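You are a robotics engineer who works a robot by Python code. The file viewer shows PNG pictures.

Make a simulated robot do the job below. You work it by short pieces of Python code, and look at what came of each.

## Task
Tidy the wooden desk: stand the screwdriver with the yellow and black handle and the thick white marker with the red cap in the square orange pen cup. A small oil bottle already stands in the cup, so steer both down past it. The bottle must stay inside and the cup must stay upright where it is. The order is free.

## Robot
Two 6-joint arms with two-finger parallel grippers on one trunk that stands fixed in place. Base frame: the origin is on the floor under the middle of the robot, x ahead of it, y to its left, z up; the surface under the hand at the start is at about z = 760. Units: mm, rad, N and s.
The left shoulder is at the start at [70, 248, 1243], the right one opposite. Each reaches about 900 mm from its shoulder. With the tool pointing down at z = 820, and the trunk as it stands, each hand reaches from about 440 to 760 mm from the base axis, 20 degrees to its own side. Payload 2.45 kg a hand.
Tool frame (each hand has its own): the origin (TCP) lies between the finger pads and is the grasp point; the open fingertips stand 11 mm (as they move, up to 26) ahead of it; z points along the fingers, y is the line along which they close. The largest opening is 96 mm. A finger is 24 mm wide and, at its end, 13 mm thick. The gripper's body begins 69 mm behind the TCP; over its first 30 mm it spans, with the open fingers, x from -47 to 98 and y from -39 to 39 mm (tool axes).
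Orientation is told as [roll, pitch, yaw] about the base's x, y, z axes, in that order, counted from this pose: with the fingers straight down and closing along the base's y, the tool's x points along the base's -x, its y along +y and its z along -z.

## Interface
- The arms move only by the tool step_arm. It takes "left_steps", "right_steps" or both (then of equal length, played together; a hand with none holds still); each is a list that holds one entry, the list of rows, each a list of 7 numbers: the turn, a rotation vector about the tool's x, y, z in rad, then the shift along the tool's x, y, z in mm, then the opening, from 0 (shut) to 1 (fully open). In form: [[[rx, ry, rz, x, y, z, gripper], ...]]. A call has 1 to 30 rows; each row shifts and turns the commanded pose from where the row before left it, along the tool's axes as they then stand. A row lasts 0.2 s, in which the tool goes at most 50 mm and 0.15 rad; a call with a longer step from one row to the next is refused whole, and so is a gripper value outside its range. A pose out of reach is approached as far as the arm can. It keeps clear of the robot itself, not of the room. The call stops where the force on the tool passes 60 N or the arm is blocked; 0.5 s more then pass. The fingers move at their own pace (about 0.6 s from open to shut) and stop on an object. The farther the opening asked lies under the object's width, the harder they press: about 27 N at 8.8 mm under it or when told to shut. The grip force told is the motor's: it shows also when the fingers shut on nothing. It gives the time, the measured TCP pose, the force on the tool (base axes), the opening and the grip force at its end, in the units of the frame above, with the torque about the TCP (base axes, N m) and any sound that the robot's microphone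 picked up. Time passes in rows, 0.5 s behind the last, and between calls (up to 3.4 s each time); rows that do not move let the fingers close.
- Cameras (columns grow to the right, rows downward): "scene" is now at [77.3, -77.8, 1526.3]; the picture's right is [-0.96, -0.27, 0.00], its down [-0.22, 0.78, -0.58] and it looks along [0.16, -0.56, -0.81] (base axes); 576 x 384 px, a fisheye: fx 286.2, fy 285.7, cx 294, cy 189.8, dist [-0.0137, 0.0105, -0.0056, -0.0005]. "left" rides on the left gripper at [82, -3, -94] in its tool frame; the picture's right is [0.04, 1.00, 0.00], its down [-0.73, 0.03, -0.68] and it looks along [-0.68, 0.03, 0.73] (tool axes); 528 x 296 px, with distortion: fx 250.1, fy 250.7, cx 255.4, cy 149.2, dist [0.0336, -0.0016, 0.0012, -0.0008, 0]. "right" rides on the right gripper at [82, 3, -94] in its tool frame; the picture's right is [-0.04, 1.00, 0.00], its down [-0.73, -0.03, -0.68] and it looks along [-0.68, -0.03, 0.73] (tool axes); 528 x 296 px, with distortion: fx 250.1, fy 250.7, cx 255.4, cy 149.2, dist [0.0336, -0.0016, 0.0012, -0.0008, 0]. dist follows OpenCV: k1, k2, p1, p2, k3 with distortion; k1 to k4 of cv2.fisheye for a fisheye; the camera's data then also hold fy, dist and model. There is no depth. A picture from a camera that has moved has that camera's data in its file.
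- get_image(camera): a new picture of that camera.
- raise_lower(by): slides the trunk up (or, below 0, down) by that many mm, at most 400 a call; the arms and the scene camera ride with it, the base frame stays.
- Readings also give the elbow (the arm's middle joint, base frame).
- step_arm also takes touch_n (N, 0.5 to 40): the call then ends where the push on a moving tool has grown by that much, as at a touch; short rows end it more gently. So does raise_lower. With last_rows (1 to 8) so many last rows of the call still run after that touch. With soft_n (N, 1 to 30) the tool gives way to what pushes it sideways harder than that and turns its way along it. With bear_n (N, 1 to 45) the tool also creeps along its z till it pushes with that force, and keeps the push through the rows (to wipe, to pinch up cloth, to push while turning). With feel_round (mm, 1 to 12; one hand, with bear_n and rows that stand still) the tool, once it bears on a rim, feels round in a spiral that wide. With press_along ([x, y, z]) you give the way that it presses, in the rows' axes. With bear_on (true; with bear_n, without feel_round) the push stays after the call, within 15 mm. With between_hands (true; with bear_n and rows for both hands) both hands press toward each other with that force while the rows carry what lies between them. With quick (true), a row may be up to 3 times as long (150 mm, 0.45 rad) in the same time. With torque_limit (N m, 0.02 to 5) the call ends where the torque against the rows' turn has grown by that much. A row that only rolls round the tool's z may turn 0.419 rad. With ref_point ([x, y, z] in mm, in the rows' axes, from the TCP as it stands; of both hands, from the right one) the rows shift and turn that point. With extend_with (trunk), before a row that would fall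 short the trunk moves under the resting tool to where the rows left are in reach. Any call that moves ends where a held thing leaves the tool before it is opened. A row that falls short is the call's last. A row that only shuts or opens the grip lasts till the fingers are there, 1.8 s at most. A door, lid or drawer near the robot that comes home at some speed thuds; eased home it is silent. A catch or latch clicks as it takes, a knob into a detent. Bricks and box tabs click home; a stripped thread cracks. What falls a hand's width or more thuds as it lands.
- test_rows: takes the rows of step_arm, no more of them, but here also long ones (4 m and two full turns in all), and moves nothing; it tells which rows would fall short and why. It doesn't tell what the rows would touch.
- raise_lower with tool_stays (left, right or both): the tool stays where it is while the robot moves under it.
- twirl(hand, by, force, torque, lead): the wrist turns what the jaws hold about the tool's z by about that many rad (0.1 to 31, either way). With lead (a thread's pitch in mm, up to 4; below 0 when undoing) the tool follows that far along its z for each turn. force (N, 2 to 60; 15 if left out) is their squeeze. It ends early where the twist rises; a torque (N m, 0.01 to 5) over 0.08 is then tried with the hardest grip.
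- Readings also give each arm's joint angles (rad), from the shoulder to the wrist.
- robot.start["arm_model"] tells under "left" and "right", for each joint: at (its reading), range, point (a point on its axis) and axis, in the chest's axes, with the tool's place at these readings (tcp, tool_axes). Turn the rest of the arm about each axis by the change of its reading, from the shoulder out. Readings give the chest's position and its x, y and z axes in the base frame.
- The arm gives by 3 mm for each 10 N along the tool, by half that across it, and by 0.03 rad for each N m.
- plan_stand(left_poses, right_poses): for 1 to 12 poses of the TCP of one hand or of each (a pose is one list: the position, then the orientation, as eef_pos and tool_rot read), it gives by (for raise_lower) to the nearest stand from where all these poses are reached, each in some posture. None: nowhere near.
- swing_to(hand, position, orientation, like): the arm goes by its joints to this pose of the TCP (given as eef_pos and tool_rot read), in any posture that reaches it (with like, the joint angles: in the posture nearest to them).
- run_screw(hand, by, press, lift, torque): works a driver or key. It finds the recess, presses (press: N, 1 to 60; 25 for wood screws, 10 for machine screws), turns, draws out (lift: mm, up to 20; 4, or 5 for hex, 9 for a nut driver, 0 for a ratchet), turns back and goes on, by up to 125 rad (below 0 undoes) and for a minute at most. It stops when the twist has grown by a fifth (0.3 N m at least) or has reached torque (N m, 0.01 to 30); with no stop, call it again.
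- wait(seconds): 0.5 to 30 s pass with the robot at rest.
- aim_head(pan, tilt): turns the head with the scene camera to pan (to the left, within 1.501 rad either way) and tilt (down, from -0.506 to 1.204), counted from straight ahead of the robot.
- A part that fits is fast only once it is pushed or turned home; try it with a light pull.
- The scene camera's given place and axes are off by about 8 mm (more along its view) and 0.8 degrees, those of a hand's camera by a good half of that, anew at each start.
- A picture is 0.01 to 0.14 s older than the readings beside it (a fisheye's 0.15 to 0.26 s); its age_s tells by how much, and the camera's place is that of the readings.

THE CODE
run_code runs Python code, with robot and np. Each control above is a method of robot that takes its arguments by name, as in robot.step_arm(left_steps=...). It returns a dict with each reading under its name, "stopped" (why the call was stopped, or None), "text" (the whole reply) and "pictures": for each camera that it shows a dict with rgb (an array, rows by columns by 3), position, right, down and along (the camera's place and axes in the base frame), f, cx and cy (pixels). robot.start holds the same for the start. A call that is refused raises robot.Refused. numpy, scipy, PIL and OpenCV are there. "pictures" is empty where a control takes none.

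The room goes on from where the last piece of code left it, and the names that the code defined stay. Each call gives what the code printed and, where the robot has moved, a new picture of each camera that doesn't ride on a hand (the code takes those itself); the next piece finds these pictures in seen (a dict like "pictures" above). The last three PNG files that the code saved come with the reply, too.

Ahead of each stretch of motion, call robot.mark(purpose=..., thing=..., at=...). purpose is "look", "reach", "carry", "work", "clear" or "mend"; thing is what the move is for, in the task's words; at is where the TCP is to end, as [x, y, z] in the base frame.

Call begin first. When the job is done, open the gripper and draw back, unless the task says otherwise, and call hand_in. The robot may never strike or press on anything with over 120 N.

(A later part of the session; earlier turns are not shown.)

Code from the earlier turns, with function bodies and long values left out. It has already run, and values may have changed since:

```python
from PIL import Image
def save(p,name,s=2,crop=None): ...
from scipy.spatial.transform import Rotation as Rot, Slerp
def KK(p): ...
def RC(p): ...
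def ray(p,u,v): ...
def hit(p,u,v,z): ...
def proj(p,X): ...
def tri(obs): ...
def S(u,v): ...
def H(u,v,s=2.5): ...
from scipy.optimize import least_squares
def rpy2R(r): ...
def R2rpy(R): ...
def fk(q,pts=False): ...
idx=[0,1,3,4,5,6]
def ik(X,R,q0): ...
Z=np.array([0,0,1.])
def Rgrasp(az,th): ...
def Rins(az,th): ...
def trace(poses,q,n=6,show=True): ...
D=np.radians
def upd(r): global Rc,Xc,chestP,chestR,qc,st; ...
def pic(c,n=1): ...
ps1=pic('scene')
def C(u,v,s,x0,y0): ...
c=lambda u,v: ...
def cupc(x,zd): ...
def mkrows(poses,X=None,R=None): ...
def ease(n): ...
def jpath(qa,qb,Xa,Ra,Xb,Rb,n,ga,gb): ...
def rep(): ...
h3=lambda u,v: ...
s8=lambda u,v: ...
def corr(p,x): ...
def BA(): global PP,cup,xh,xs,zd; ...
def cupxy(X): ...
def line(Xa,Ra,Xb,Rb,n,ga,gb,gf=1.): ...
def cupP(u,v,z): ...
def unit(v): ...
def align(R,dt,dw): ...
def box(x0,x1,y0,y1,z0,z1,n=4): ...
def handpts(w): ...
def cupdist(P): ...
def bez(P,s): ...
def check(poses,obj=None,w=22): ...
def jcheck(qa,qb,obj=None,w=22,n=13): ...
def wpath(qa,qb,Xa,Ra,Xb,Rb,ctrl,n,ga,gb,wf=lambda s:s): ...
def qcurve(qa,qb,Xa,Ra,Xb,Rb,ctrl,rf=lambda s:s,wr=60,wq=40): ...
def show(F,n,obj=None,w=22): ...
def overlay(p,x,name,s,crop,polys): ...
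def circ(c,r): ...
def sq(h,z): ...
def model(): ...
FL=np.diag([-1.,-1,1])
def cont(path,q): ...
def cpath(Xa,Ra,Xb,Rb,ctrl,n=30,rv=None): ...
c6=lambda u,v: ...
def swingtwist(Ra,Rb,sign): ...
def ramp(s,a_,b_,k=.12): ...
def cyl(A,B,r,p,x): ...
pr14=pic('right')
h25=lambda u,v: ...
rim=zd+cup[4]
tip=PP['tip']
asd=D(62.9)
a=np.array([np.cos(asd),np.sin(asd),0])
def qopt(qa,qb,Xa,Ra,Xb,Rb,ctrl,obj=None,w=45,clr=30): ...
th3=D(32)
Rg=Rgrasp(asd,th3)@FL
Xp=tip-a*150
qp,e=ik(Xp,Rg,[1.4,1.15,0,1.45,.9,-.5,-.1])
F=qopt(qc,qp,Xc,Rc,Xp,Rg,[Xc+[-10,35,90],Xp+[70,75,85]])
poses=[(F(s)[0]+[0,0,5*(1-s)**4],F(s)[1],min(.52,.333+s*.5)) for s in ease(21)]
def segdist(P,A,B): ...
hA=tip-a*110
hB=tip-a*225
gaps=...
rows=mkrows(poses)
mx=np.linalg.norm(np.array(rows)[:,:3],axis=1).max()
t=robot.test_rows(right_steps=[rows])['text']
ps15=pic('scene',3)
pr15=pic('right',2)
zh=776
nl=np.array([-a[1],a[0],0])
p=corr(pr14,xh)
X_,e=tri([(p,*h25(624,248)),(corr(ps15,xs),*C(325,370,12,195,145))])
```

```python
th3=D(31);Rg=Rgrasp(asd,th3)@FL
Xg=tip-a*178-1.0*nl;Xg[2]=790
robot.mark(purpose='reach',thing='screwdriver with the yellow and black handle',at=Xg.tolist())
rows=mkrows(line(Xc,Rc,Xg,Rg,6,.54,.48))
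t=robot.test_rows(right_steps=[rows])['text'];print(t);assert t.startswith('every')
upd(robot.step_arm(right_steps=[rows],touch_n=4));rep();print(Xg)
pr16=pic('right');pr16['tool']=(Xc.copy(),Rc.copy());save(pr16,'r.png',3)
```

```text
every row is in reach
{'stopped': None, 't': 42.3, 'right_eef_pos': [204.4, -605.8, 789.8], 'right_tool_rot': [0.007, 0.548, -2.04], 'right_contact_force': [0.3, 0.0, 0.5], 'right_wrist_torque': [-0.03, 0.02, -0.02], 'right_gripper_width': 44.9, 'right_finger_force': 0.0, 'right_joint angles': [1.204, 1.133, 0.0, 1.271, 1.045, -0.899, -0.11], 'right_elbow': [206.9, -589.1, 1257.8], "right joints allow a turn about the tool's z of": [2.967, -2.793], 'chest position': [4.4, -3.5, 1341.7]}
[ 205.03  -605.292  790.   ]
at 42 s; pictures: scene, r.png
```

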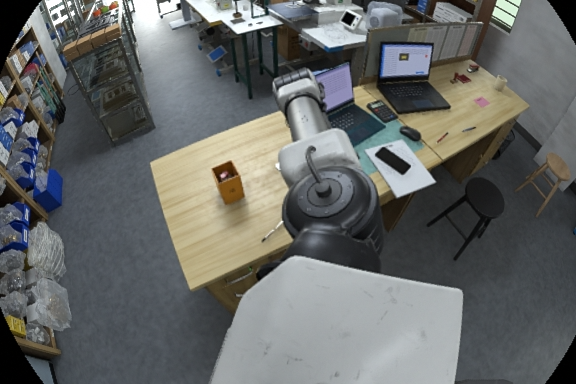

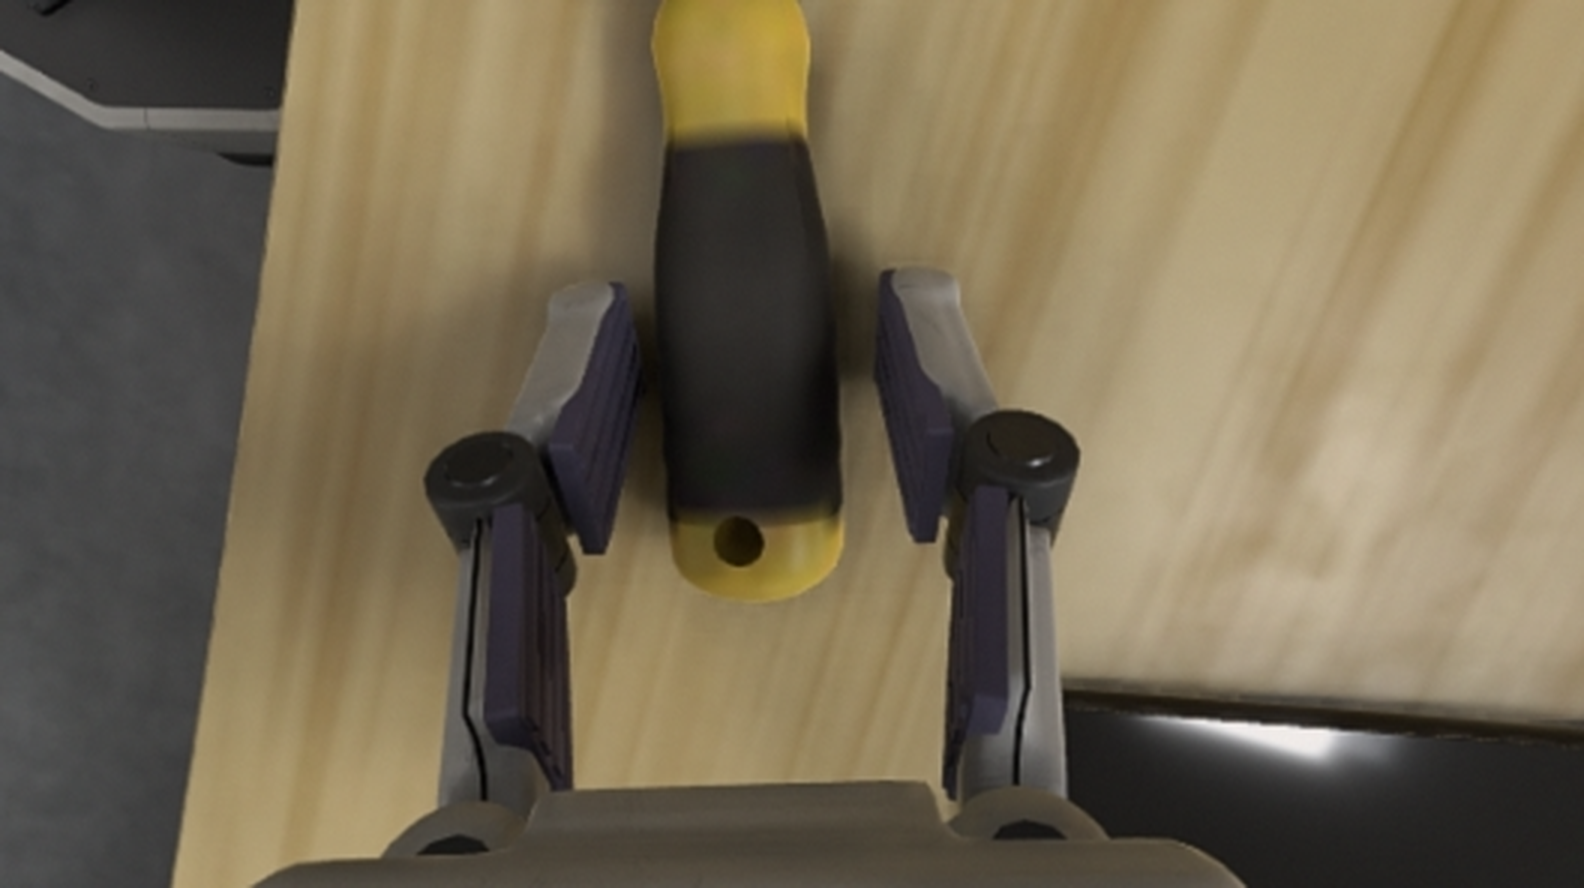

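```python
gs=24/96
Xn=Xc-1.6*Rc[:,1]
upd(robot.step_arm(right_steps=[mkrows([(Xn,Rc,.38),(Xn,Rc,gs),(Xn,Rc,gs)])]));rep()
ps17=pic('scene',3);pr17=pic('right',2);pr17['tool']=(Xc.copy(),Rc.copy());save(pr17,'r.png',5,(150,0,350,210))
im=np.hstack([ps15['rgb'][200:255,250:300],ps17['rgb'][200:255,250:300]]);Image.fromarray(im).resize((1200,660),Image.LANCZOS).save('s.png')
```

```text
{'stopped': None, 't': 43.6, 'right_eef_pos': [204.6, -603.6, 789.4], 'right_tool_rot': [0.005, 0.548, -2.042], 'right_contact_force': [-0.4, -0.5, -0.5], 'right_mean force': [-0.2, -0.4, 0.13], 'right_wrist_torque': [-0.07, -0.01, 0.0], 'right_gripper_width': 33.5, 'right_finger_force': 23.1, 'right_joint angles': [1.206, 1.133, 0.0, 1.274, 1.047, -0.895, -0.112], 'right_elbow': [206.9, -589.1, 1257.8], "right joints allow a turn about the tool's z of": [2.967, -2.793], 'chest position': [4.4, -3.3, 1341.7]}
at 44 s; pictures: scene, r.png, s.png
```

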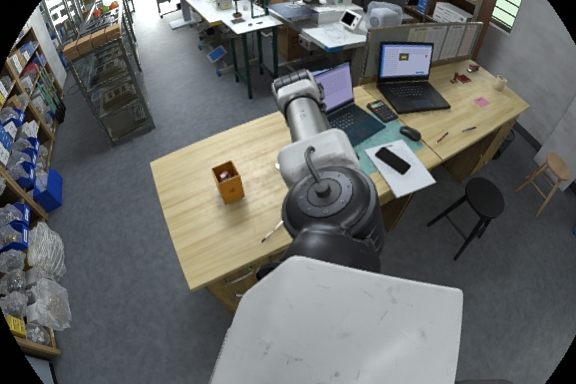

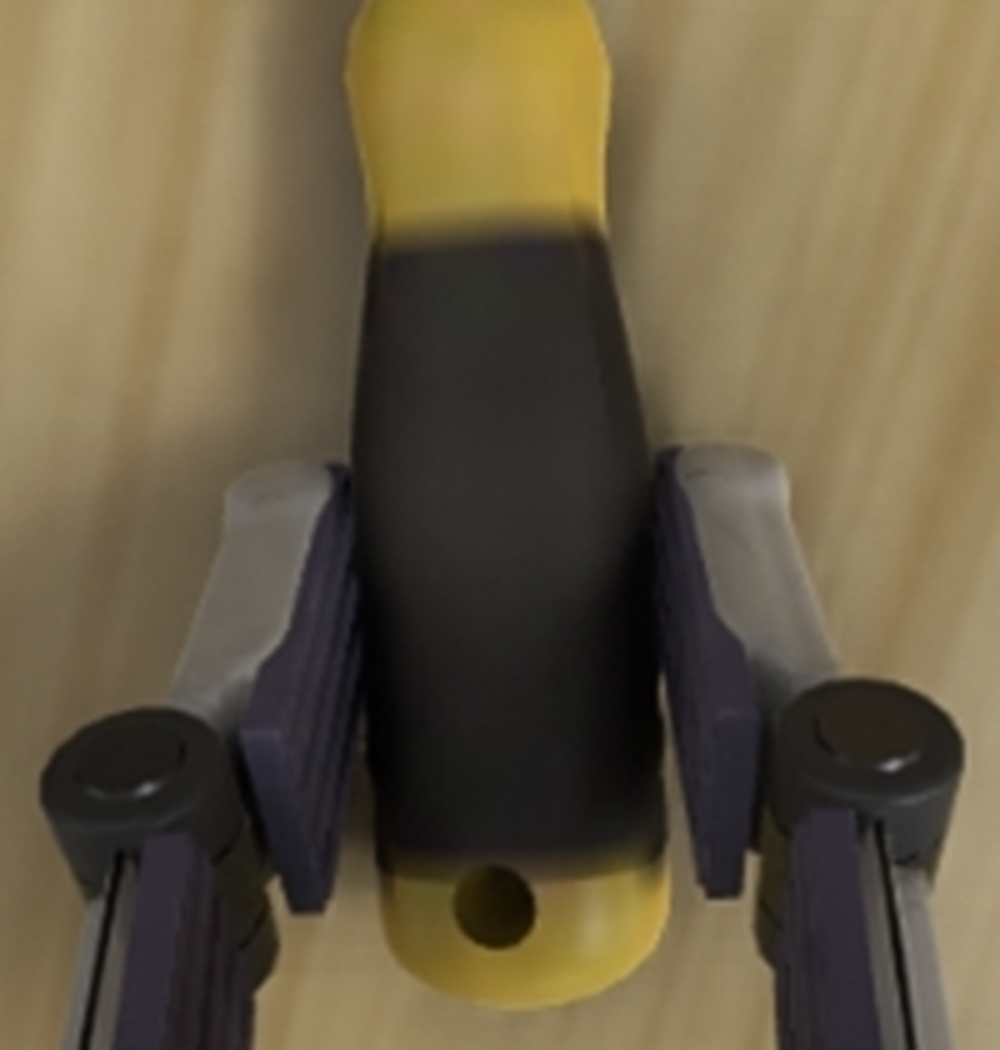

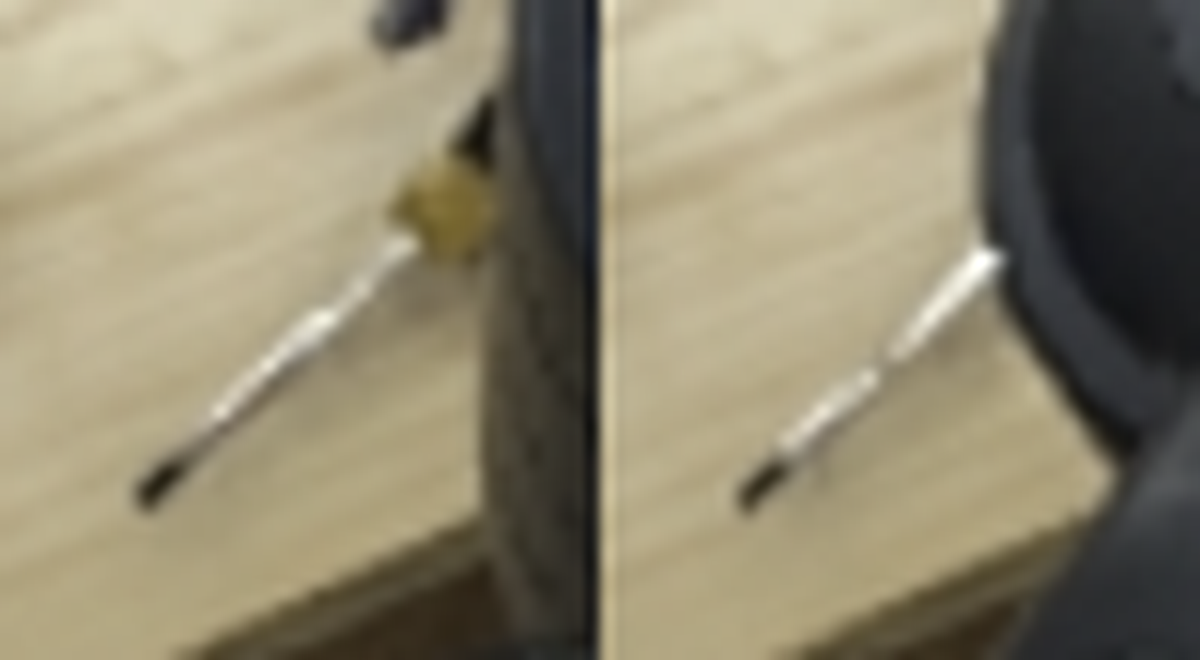

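```python
tw=tip-0.8*nl;bw=tip-a*217-1.0*nl;bw[2]=778.3
stip=Rc.T@(tw-Xc);sbut=Rc.T@(bw-Xc);sd=unit(stip-sbut);print(stip,sbut)
ent=cupP(-18,-18,rim);dn=unit(cupP(-15,-16,763)-ent)
Ri=align(Rins(D(-120),D(28))@FL,sd,dn)
Xi=ent-dn*22-Ri@stip
qi,e=ik(Xi,Ri,[1.9,.35,0,1.4,-1.2,-1.3,2.7]);print(Xi,qi,e);print(ik(Xi+dn*150,Ri,qi))
obj=np.linspace(sbut,stip,12)
F=qopt(qc,qi,Xc,Rc,Xi,Ri,[Xc+[35,55,120],Xi+[-110,25,5]],obj=obj,w=34,clr=35)
show(F,28,obj,w=34)
poses=[(*F(s)[:2],gs) for s in ease(28)]
rows=mkrows(poses);print(np.linalg.norm(np.array(rows)[:,:3],axis=1).round(2),np.linalg.norm(np.array(rows)[:,3:6],axis=1).max())
print(robot.test_rows(right_steps=[rows])['text'])
```

```text
[138.737   0.709 111.844] [-40.192   1.139 -11.522]
[ 433.912 -590.74  1089.307] [ 2.115  0.555  0.     1.695 -1.434 -1.253  2.805] 3.583788363798943e-11
(array([ 1.689,  0.438,  0.   ,  1.41 , -1.338, -1.04 ,  2.864]), np.float64(1.143382842358391e-10))
[ 207. -604.  797.] [ 1.27  1.15  1.28  0.9  -0.85  0.  ] hand z 767 cup 134 obj z 771 cup 176
[ 210. -604.  805.] [ 1.35  1.18  1.29  0.73 -0.8   0.14] hand z 774 cup 126 obj z 776 cup 175
[ 214. -605.  814.] [ 1.43  1.21  1.31  0.54 -0.75  0.3 ] hand z 781 cup 119 obj z 780 cup 174
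[ 219. -605.  824.] [ 1.52  1.23  1.33  0.33 -0.71  0.48] hand z 790 cup 112 obj z 785 cup 171
[ 226. -604.  834.] [ 1.62  1.26  1.36  0.12 -0.69  0.67] hand z 799 cup 106 obj z 790 cup 168
[ 234. -600.  845.] [ 1.71  1.28  1.39 -0.11 -0.68  0.88] hand z 809 cup 100 obj z 795 cup 163
[ 243. -593.  856.] [ 1.8   1.29  1.44 -0.32 -0.68  1.09] hand z 820 cup 96 obj z 801 cup 158
[ 252. -585.  869.] [ 1.9   1.3   1.49 -0.53 -0.71  1.3 ] hand z 832 cup 94 obj z 806 cup 153
[ 261. -578.  882.] [ 1.98  1.31  1.54 -0.73 -0.75  1.51] hand z 845 cup 86 obj z 811 cup 148
[ 269. -571.  897.] [ 2.06  1.3   1.6  -0.9  -0.8   1.71] hand z 860 cup 82 obj z 816 cup 142
[ 278. -566.  914.] [ 2.13  1.29  1.66 -1.06 -0.86  1.9 ] hand z 877 cup 82 obj z 820 cup 136
[ 286. -564.  932.] [ 2.19  1.27  1.72 -1.19 -0.92  2.06] hand z 896 cup 82 obj z 825 cup 132
[ 294. -564.  951.] [ 2.24  1.24  1.77 -1.29 -0.99  2.21] hand z 915 cup 87 obj z 831 cup 128
[ 303. -565.  971.] [ 2.28  1.2   1.82 -1.37 -1.05  2.33] hand z 934 cup 95 obj z 839 cup 126
[ 312. -567.  991.] [ 2.31  1.16  1.85 -1.43 -1.1   2.43] hand z 955 cup 101 obj z 848 cup 123
[ 321. -569. 1010.] [ 2.34  1.11  1.88 -1.46 -1.14  2.52] hand z 975 cup 109 obj z 859 cup 119
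[ 330. -571. 1029.] [ 2.35  1.05  1.9  -1.48 -1.18  2.58] hand z 994 cup 119 obj z 871 cup 113
[ 340. -573. 1045.] [ 2.36  1.    1.91 -1.49 -1.2   2.62] hand z 1011 cup 130 obj z 882 cup 104
[ 350. -574. 1059.] [ 2.35  0.94  1.91 -1.48 -1.21  2.66] hand z 1026 cup 141 obj z 891 cup 94
[ 360. -576. 1070.] [ 2.34  0.88  1.9  -1.47 -1.22  2.68] hand z 1038 cup 151 obj z 899 cup 83
[ 371. -578. 1079.] [ 2.32  0.83  1.88 -1.46 -1.22  2.7 ] hand z 1048 cup 159 obj z 906 cup 70
[ 382. -580. 1085.] [ 2.3   0.77  1.86 -1.45 -1.23  2.72] hand z 1055 cup 165 obj z 910 cup 57
[ 392. -582. 1089.] [ 2.27  0.72  1.83 -1.44 -1.23  2.73] hand z 1060 cup 170 obj z 913 cup 45
[ 403. -584. 1091.] [ 2.24  0.68  1.8  -1.43 -1.23  2.74] hand z 1063 cup 174 obj z 914 cup 35
[ 412. -586. 1092.] [ 2.2   0.64  1.77 -1.43 -1.23  2.76] hand z 1064 cup 175 obj z 914 cup 27
[ 421. -588. 1092.] [ 2.17  0.61  1.74 -1.43 -1.24  2.77] hand z 1060 cup 176 obj z 913 cup 24
[ 428. -589. 1091.] [ 2.14  0.58  1.72 -1.43 -1.25  2.79] hand z 1055 cup 176 obj z 912 cup 23
[ 434. -591. 1089.] [ 2.11  0.56  1.69 -1.43 -1.25  2.81] hand z 1049 cup 172 obj z 911 cup 22
[0.06 0.06 0.06 0.06 0.05 0.05 0.05 0.06 0.06 0.07 0.08 0.09 0.1  0.1  0.09 0.09 0.08 0.07 0.06 0.06 0.05 0.05 0.05 0.05 0.05 0.04 0.04 0.04] 22.093729143283074
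every row is in reach
at 44 s; pictures: scene
```

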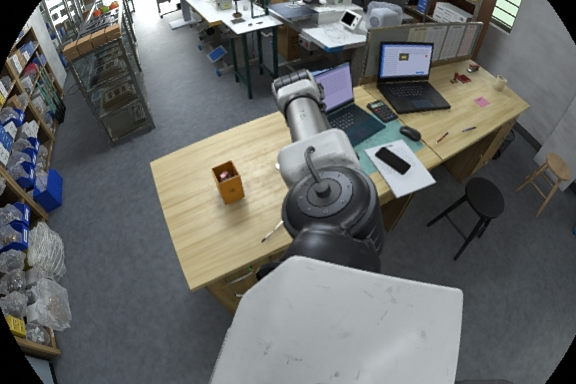

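```python
robot.mark(purpose='carry',thing='screwdriver with the yellow and black handle',at=(Xi+dn*148).tolist())
upd(robot.step_arm(right_steps=[rows]));rep();print(Xi,R2rpy(Ri))
ps18=pic('scene',3);pr18=pic('right',2);pr18['tool']=(Xc.copy(),Rc.copy())
A,B=Xc+Rc@sbut,Xc+Rc@stip;print(cupxy(A),cupxy(B),B[2])
overlay(ps18,xs,'o1.png',10,(170,105,280,215),model()[:3]+cyl(A,B,6,ps18,xs))
save(pr18,'r.png',5,(150,0,350,210))
```

```text
{'stopped': None, 't': 49.8, 'right_eef_pos': [435.9, -587.8, 1087.5], 'right_tool_rot': [0.038, -0.946, -2.12], 'right_contact_force': [0.4, 0.3, -0.4], 'right_wrist_torque': [0.01, -0.06, 0.0], 'right_gripper_width': 33.3, 'right_finger_force': 23.0, 'right_joint angles': [2.126, 0.562, 0.0, 1.717, -1.449, -1.253, 2.82], 'right_elbow': [356.2, -448.2, 1485.1], "right joints allow a turn about the tool's z of": [0.175, -5.76], 'chest position': [7.0, -2.4, 1342.1]}
[ 433.912 -590.74  1089.307] [ 0.04  -0.948 -2.126]
[-20.243 -22.34 ] [-14.705 -19.311] 909.6147492657236
at 50 s; pictures: scene, o1.png, r.png
```

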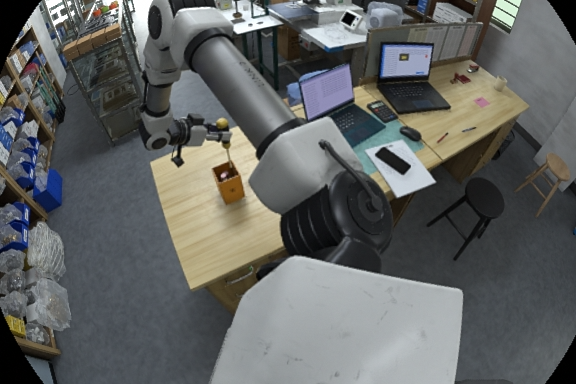

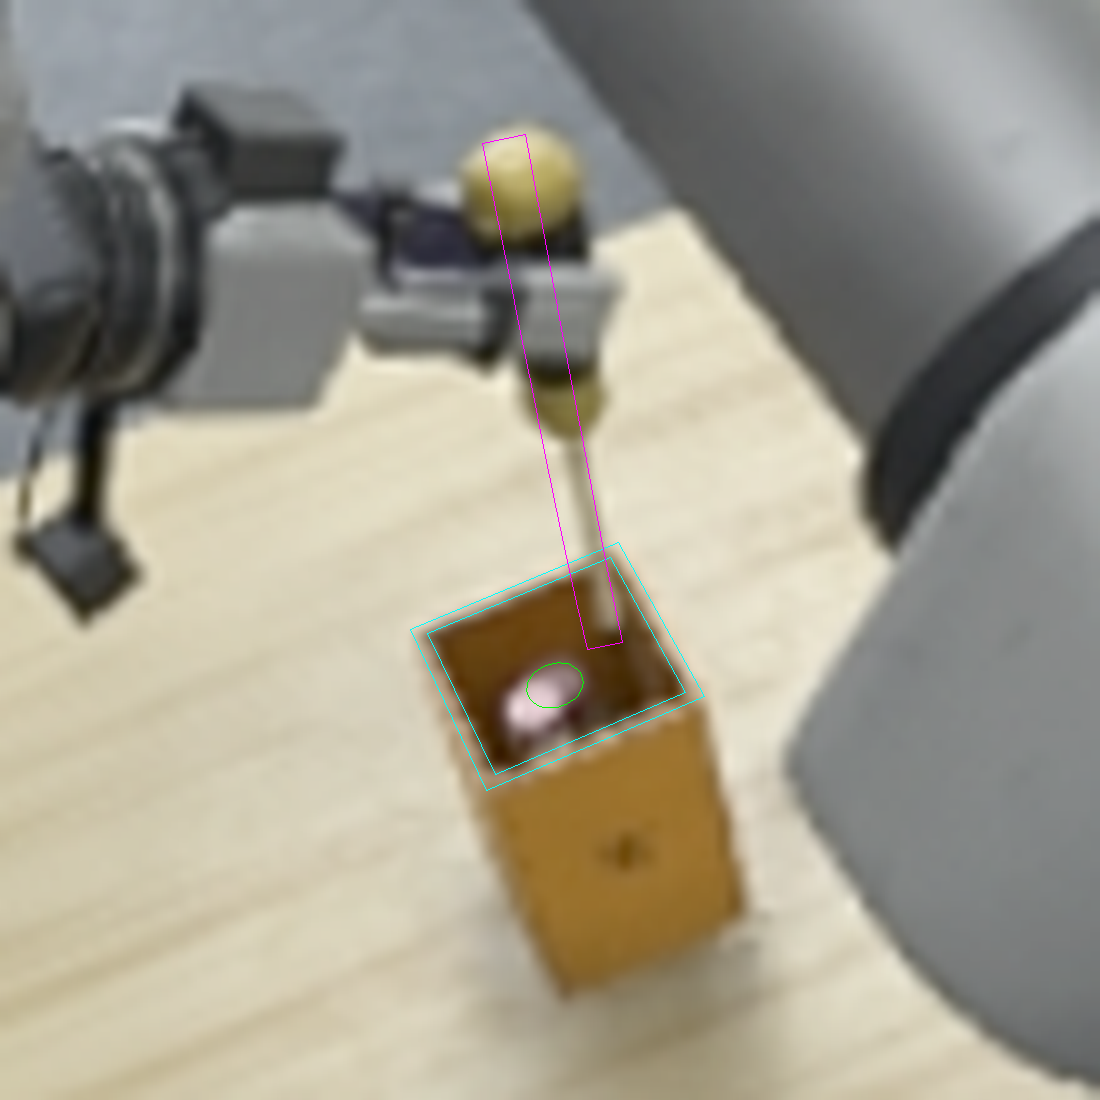

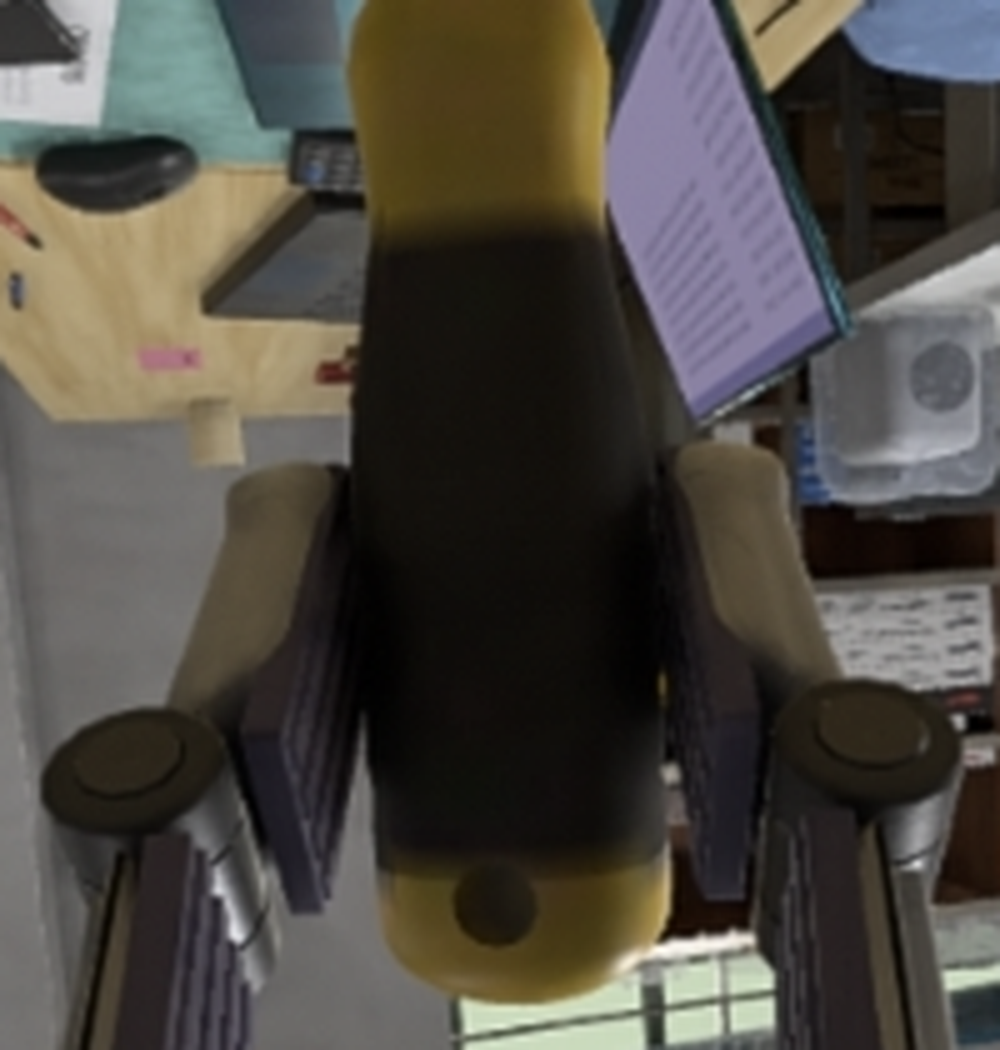

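```python
ent=cupP(-16,-18.3,rim);dn=unit(cupP(-13,-16.6,763)-ent)
Ri=align(Rc,sd,dn);Xe=ent-Ri@stip
robot.mark(purpose='carry',thing='screwdriver with the yellow and black handle',at=(Xe+dn*126).tolist())
rows=mkrows([(Xe+dn*d,Ri,gs) for d in np.linspace(-16,98,25)])
t=robot.test_rows(right_steps=[rows])['text'];print(t);assert t.startswith('every')
upd(robot.step_arm(right_steps=[rows],touch_n=2.5));rep()
ps19=pic('scene',3);pr19=pic('right',2);pr19['tool']=(Xc.copy(),Rc.copy())
A,B=Xc+Rc@sbut,Xc+Rc@stip;print(cupxy(A),cupxy(B),B[2],'collar',cupxy(B+unit(A-B)*117))
overlay(ps19,xs,'o1.png',10,(170,105,280,215),model()[:3]+cyl(A,B,6,ps19,xs))
overlay(pr19,xh,'o2.png',3,(0,0,528,296),model()[:2]+cyl(A,B,13,pr19,xh))
```

```text
every row is in reach
{'stopped': None, 't': 55.3, 'right_eef_pos': [437.0, -590.9, 969.7], 'right_tool_rot': [0.038, -0.958, -2.119], 'right_contact_force': [0.9, -0.1, -2.3], 'right_wrist_torque': [0.0, -0.03, 0.05], 'right_gripper_width': 33.3, 'right_finger_force': 23.1, 'right_joint angles': [1.789, 0.473, 0.0, 1.513, -1.398, -1.082, 2.89], 'right_elbow': [402.5, -419.8, 1387.3], "right joints allow a turn about the tool's z of": [0.0, -5.76], 'chest position': [7.2, -2.4, 1342.1]}
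[-21.183 -19.464] [-18.174 -15.82 ] 791.9412647310851 collar [-19.794 -17.782]
at 55 s; pictures: scene, o1.png, o2.png
```

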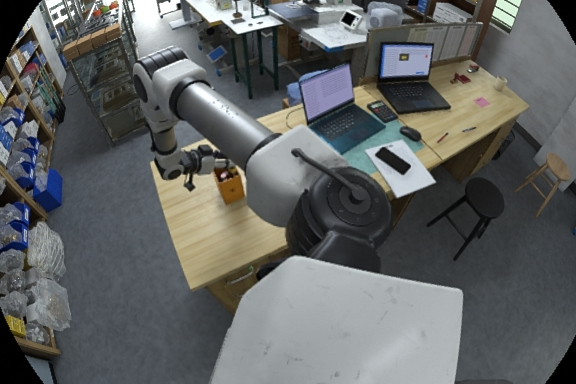

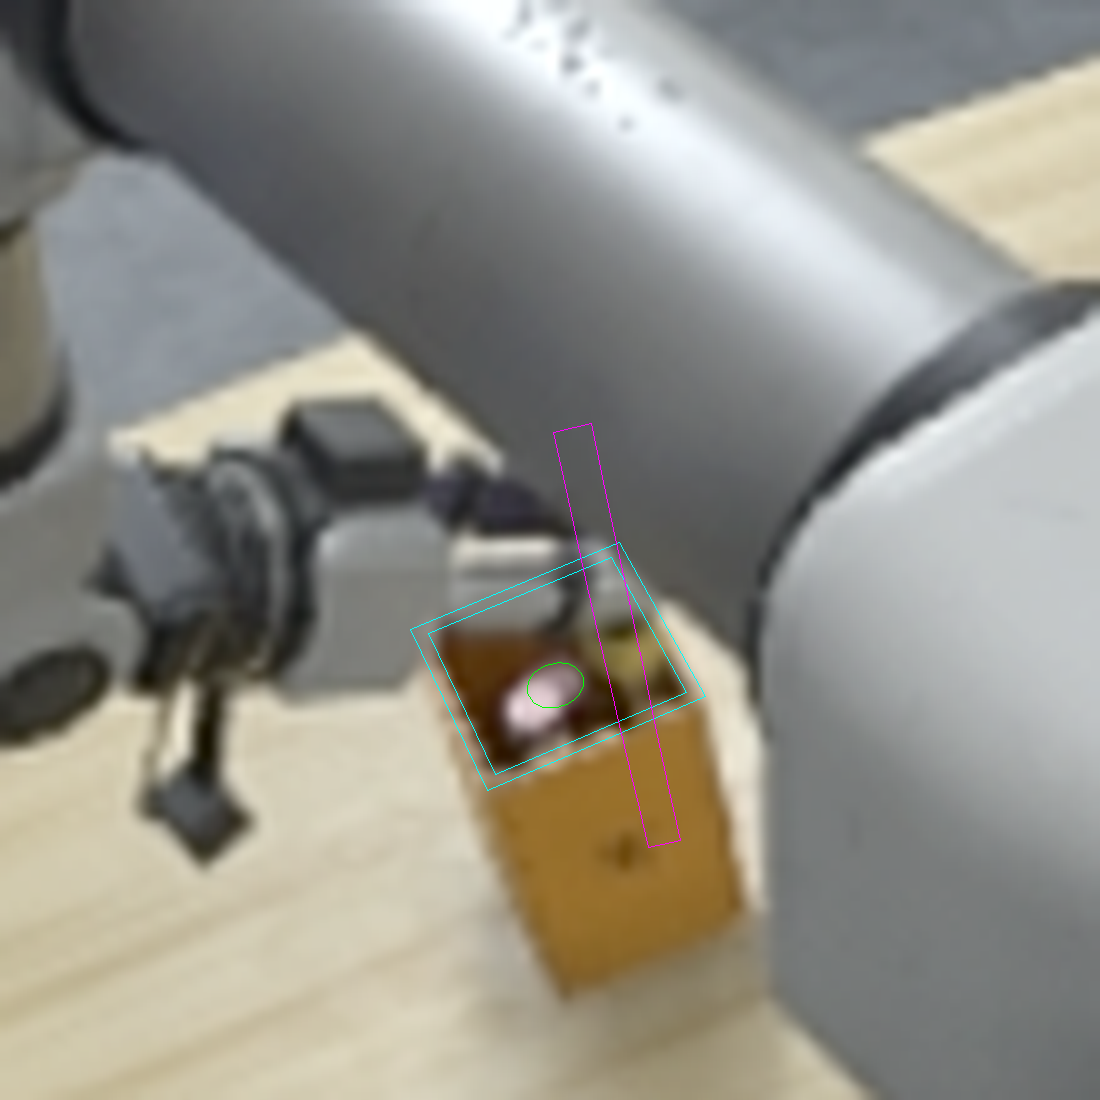

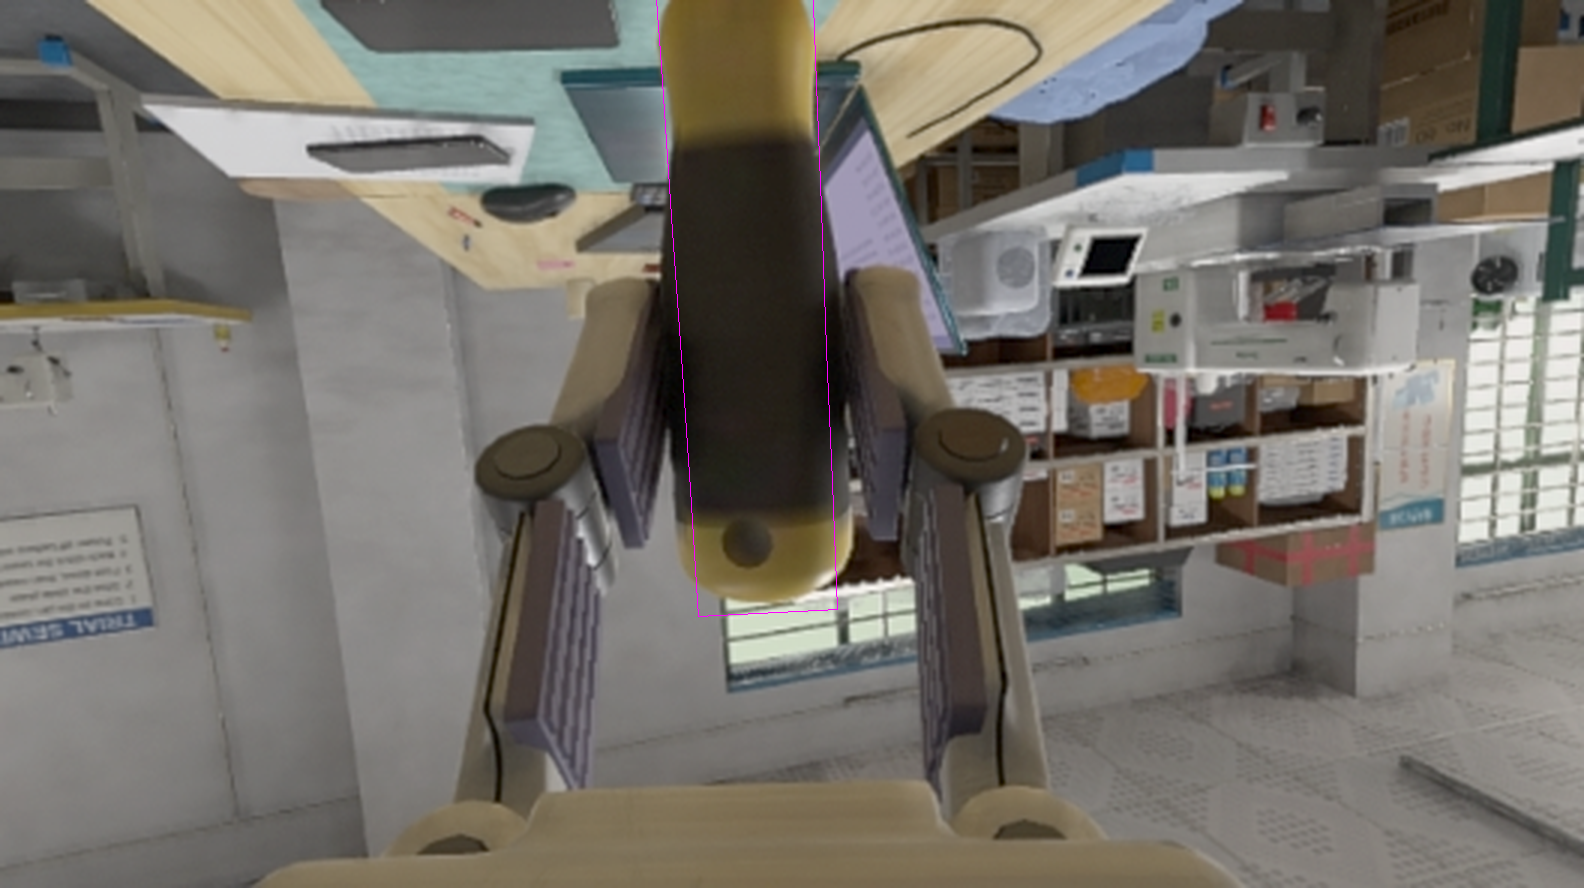

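```python
e1=np.array([np.cos(cup[2]),np.sin(cup[2]),0]);e2=np.array([np.sin(cup[2]),-np.cos(cup[2]),0])
ds=[3,7,11,15,19,22,24,26,27.5,29,30.5,32,33.5]
poses=[(Xc+e1*2.8*min(1,d/8)-Z*d,Rc,gs) for d in ds]
rows=mkrows(poses)
t=robot.test_rows(right_steps=[rows])['text'];print(t);assert t.startswith('every')
robot.mark(purpose='carry',thing='screwdriver with the yellow and black handle',at=poses[-4][0].tolist())
upd(robot.step_arm(right_steps=[rows],touch_n=2.5));rep()
ps20=pic('scene',3);pr20=pic('right',2);pr20['tool']=(Xc.copy(),Rc.copy())
A,B=Xc+Rc@sbut,Xc+Rc@stip;print(cupxy(A),cupxy(B),B[2],'collar',cupxy(B+unit(A-B)*117))
overlay(pr20,xh,'o2.png',3,(0,0,528,296),model()[:2])
```

```text
every row is in reach
{'stopped': "stopped in row 9 (right hand): the force on the tool changed by as much as was asked; the commanded pose now lies on the row's line, as far along as the tool got", 't': 57.6, 'right_eef_pos': [439.3, -590.1, 944.4], 'right_tool_rot': [0.035, -0.957, -2.117], 'right_contact_force': [-0.2, 0.0, -0.1], 'right_wrist_torque': [-0.01, 0.01, 0.02], 'right_gripper_width': 33.3, 'right_finger_force': 23.2, 'right_joint angles': [1.712, 0.445, 0.0, 1.443, -1.363, -1.051, 2.882], 'right_elbow': [411.7, -408.3, 1357.7], "right joints allow a turn about the tool's z of": [0.0, -5.76], 'chest position': [7.3, -2.5, 1342.0]}
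[-19.011 -18.342] [-15.883 -15.112] 766.6214678884992 collar [-17.567 -16.851]
at 58 s; pictures: scene, o2.png
```

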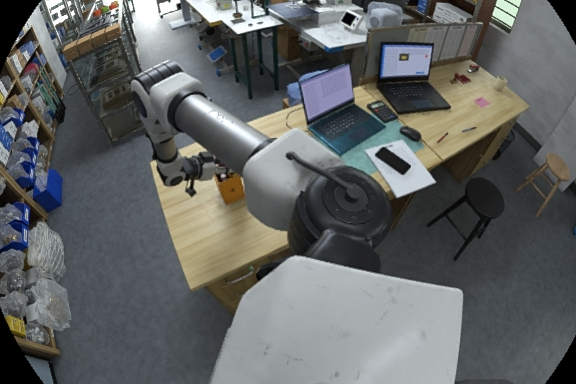

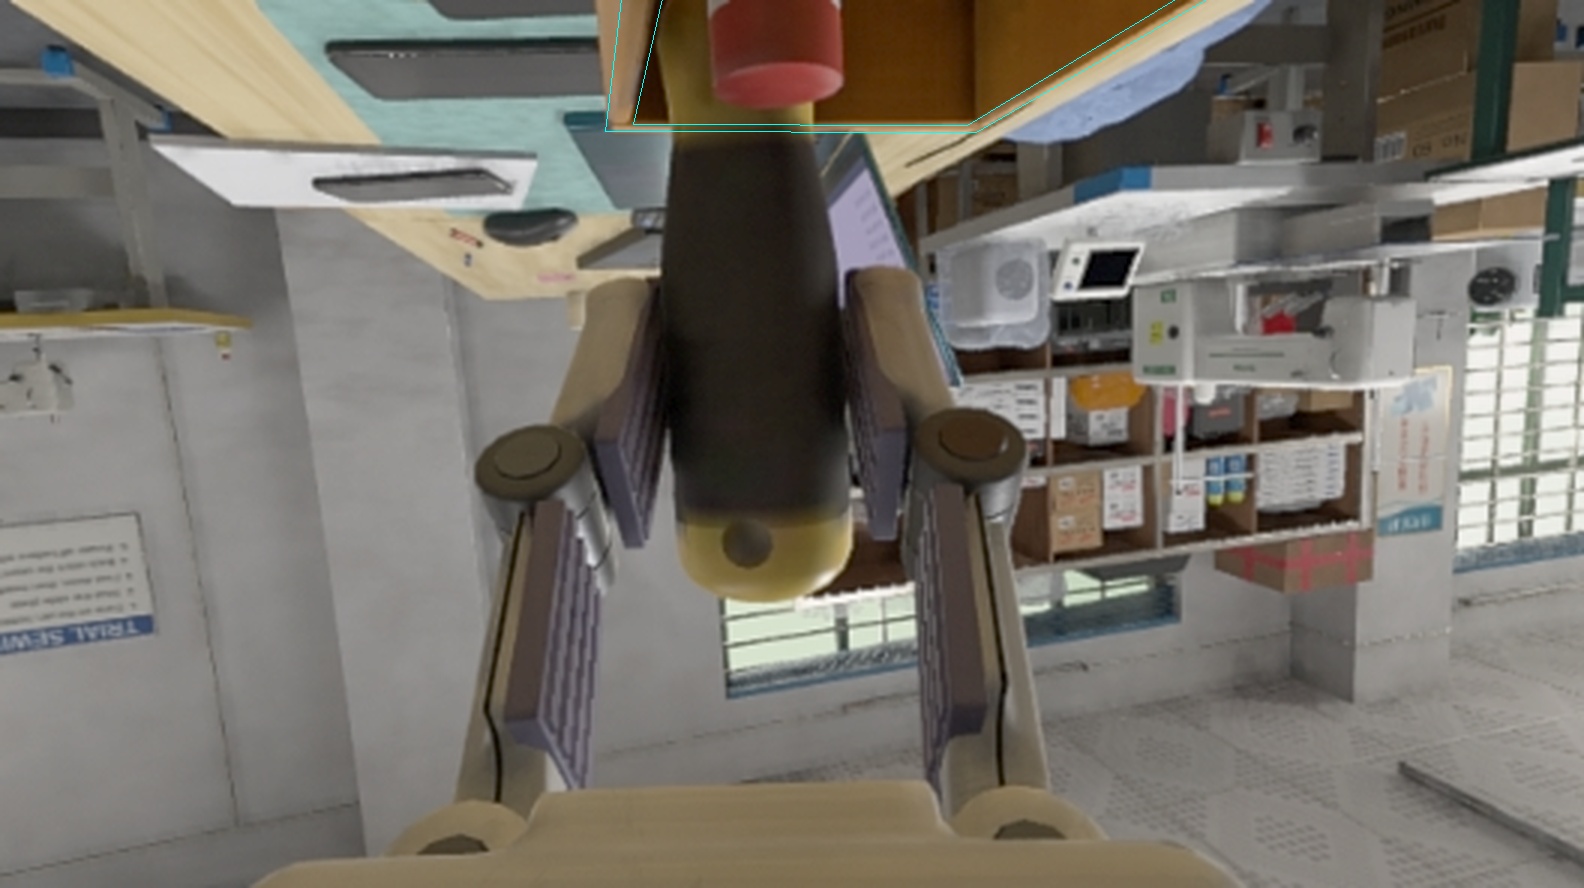

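```python
Rn=align(Rc,sd,B-cupP(-20.5,-20.5,B[2]+117));Xn=B-Rn@stip
robot.mark(purpose='carry',thing='screwdriver with the yellow and black handle',at=Xn.tolist())
poses=line(Xc,Rc,Xn,Rn,3,gs,gs)+[(Xn,Rn,g/96) for g in(30,35,41,50,62)]
rows=mkrows(poses);t=robot.test_rows(right_steps=[rows])['text'];print(t);assert t.startswith('every')
upd(robot.step_arm(right_steps=[rows]));rep()
pr21=pic('right',2);overlay(pr21,xh,'o2.png',3,(0,0,528,296),model()[:2])
```

```text
every row is in reach
{'stopped': None, 't': 59.9, 'right_eef_pos': [433.6, -586.8, 943.2], 'right_tool_rot': [0.091, -0.937, -2.162], 'right_contact_force': [-0.9, 0.9, -0.5], 'right_mean force': [-0.27, -0.04, 0.01], 'right_wrist_torque': [-0.01, -0.03, 0.01], 'right_gripper_width': 62.1, 'right_finger_force': 0.0, 'right_joint angles': [1.73, 0.459, 0.0, 1.494, -1.415, -1.028, 2.96], 'right_elbow': [409.4, -413.2, 1364.8], "right joints allow a turn about the tool's z of": [0.0, -5.934], 'chest position': [7.1, -2.1, 1342.1]}
at 60 s; pictures: scene, o2.png
```

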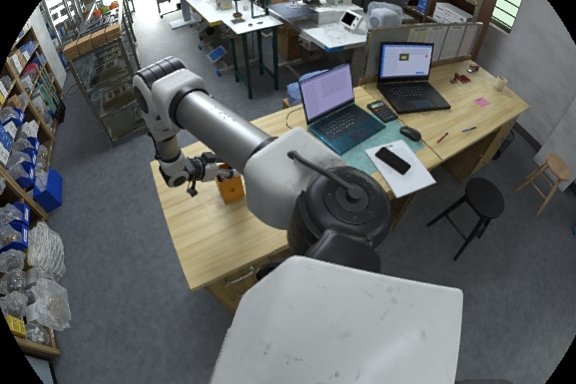

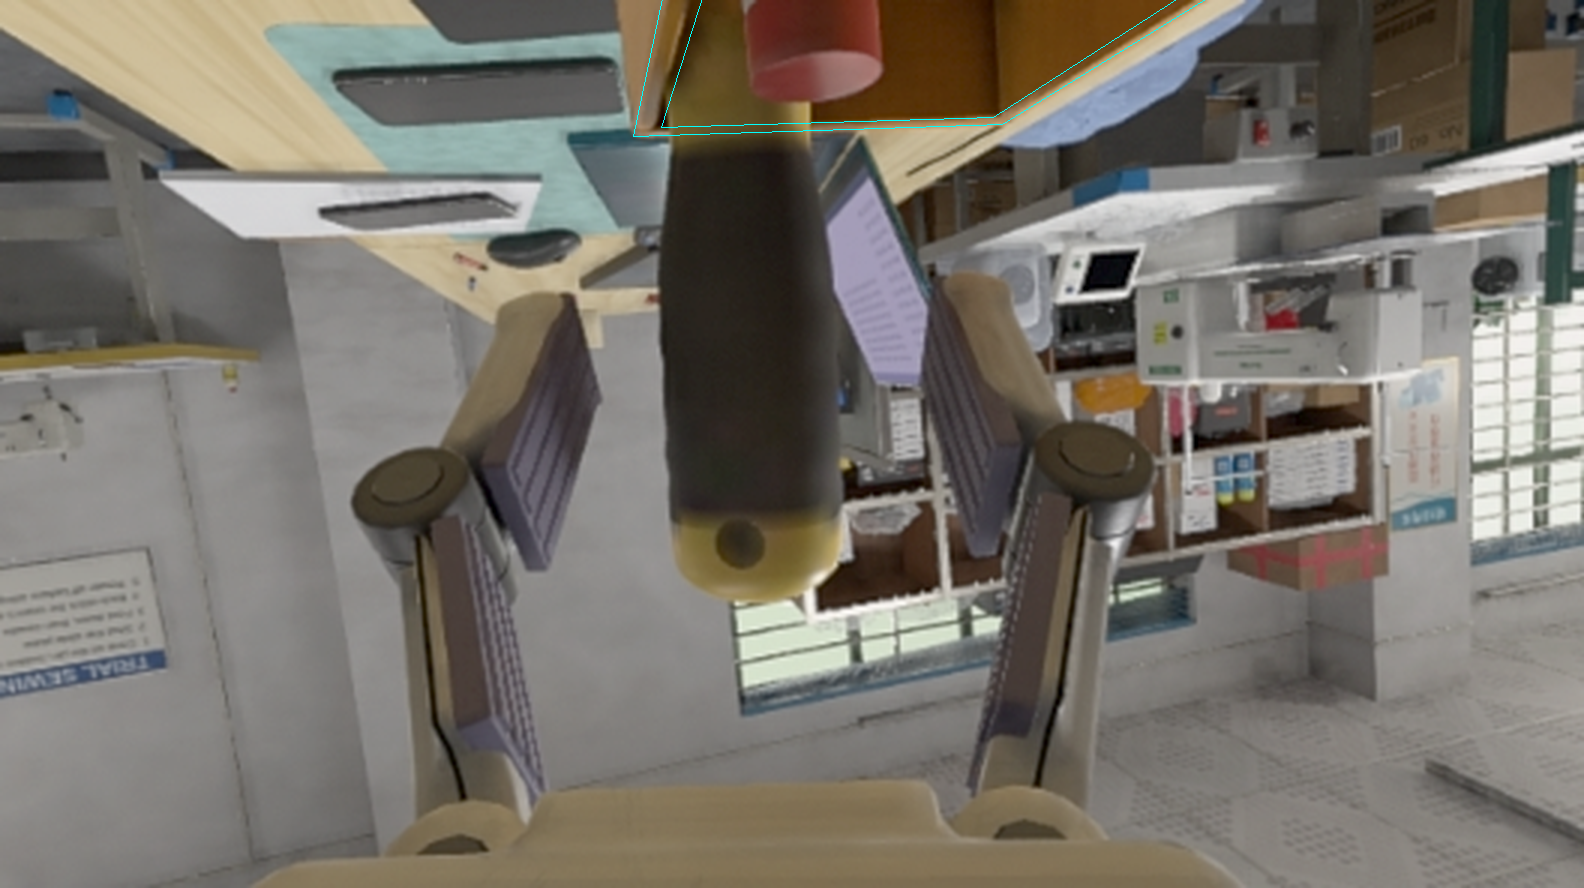

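```python
Xf=Xc+[38,78,112];Rf=Rins(D(-122),D(58))@FL
sl=Slerp([0,1],Rot.from_matrix([Rc,Rf]))
poses=[(bez([Xc,Xc-Rc[:,2]*70,Xf],s),sl(min(s,1)).as_matrix(),min(1,.65+s)) for s in ease(9)]
check(poses,w=80)
A=Xc+Rc@sbut;B=Xc+Rc@stip
gaps=[segdist(X+handpts(g*96)@R.T,A+unit(B-A)*16,B)-17 for X,R,g in poses];print(np.round(gaps))
rows=mkrows(poses);t=robot.test_rows(right_steps=[rows])['text'];print(t);assert t.startswith('every') and min(gaps)>8
robot.mark(purpose='clear',thing='screwdriver with the yellow and black handle',at=Xf.tolist())
upd(robot.step_arm(right_steps=[rows]));rep()
ps22=pic('scene',3);pr22=pic('right',2)
overlay(ps22,xs,'o1.png',10,(180,125,280,215),model()[:3])
Image.fromarray(pr22['rgb'][::-1,::-1]).resize((1584,888),Image.LANCZOS).save('r.png')
Image.fromarray(np.vstack([ps1['rgb'][30:300,130:550],ps22['rgb'][30:300,130:550]])).resize((1050,1350),Image.LANCZOS).save('s.png')
```

```text
[ 437. -581.  948.] [ 1.74  0.45  1.49 -1.39 -1.02  2.94] 0.0 hand z 911 cup 36 
[ 442. -571.  957.] [ 1.78  0.45  1.52 -1.36 -1.    2.92] 0.0 hand z 924 cup 44 
[ 447. -560.  969.] [ 1.83  0.44  1.55 -1.34 -0.98  2.9 ] 0.0 hand z 940 cup 55 
[ 453. -548.  984.] [ 1.89  0.45  1.59 -1.3  -0.96  2.87] 0.0 hand z 955 cup 69 
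[ 459. -537. 1000.] [ 1.96  0.45  1.63 -1.27 -0.94  2.83] 0.0 hand z 972 cup 85 
[ 464. -526. 1017.] [ 2.02  0.46  1.66 -1.23 -0.93  2.8 ] 0.0 hand z 989 cup 103 
[ 467. -518. 1033.] [ 2.08  0.47  1.68 -1.19 -0.92  2.76] 0.0 hand z 1005 cup 120 
[ 470. -512. 1046.] [ 2.12  0.47  1.7  -1.16 -0.92  2.73] 0.0 hand z 1018 cup 134 
[ 472. -509. 1055.] [ 2.15  0.48  1.71 -1.14 -0.92  2.7 ] 0.0 hand z 1027 cup 143 
[13. 21. 29. 38. 49. 63. 76. 88. 95.]
every row is in reach
{'stopped': None, 't': 62.1, 'right_eef_pos': [470.6, -510.4, 1057.3], 'right_tool_rot': [0.005, -0.558, -2.128], 'right_contact_force': [1.2, -0.3, 0.4], 'right_wrist_torque': [0.0, -0.03, -0.02], 'right_gripper_width': 95.5, 'right_finger_force': 0.1, 'right_joint angles': [2.171, 0.492, 0.0, 1.737, -1.168, -0.922, 2.724], 'right_elbow': [361.2, -427.4, 1505.3], "right joints allow a turn about the tool's z of": [0.175, -5.585], 'chest position': [6.7, -2.1, 1342.1]}
at 62 s; pictures: scene, o1.png, r.png, s.png
```

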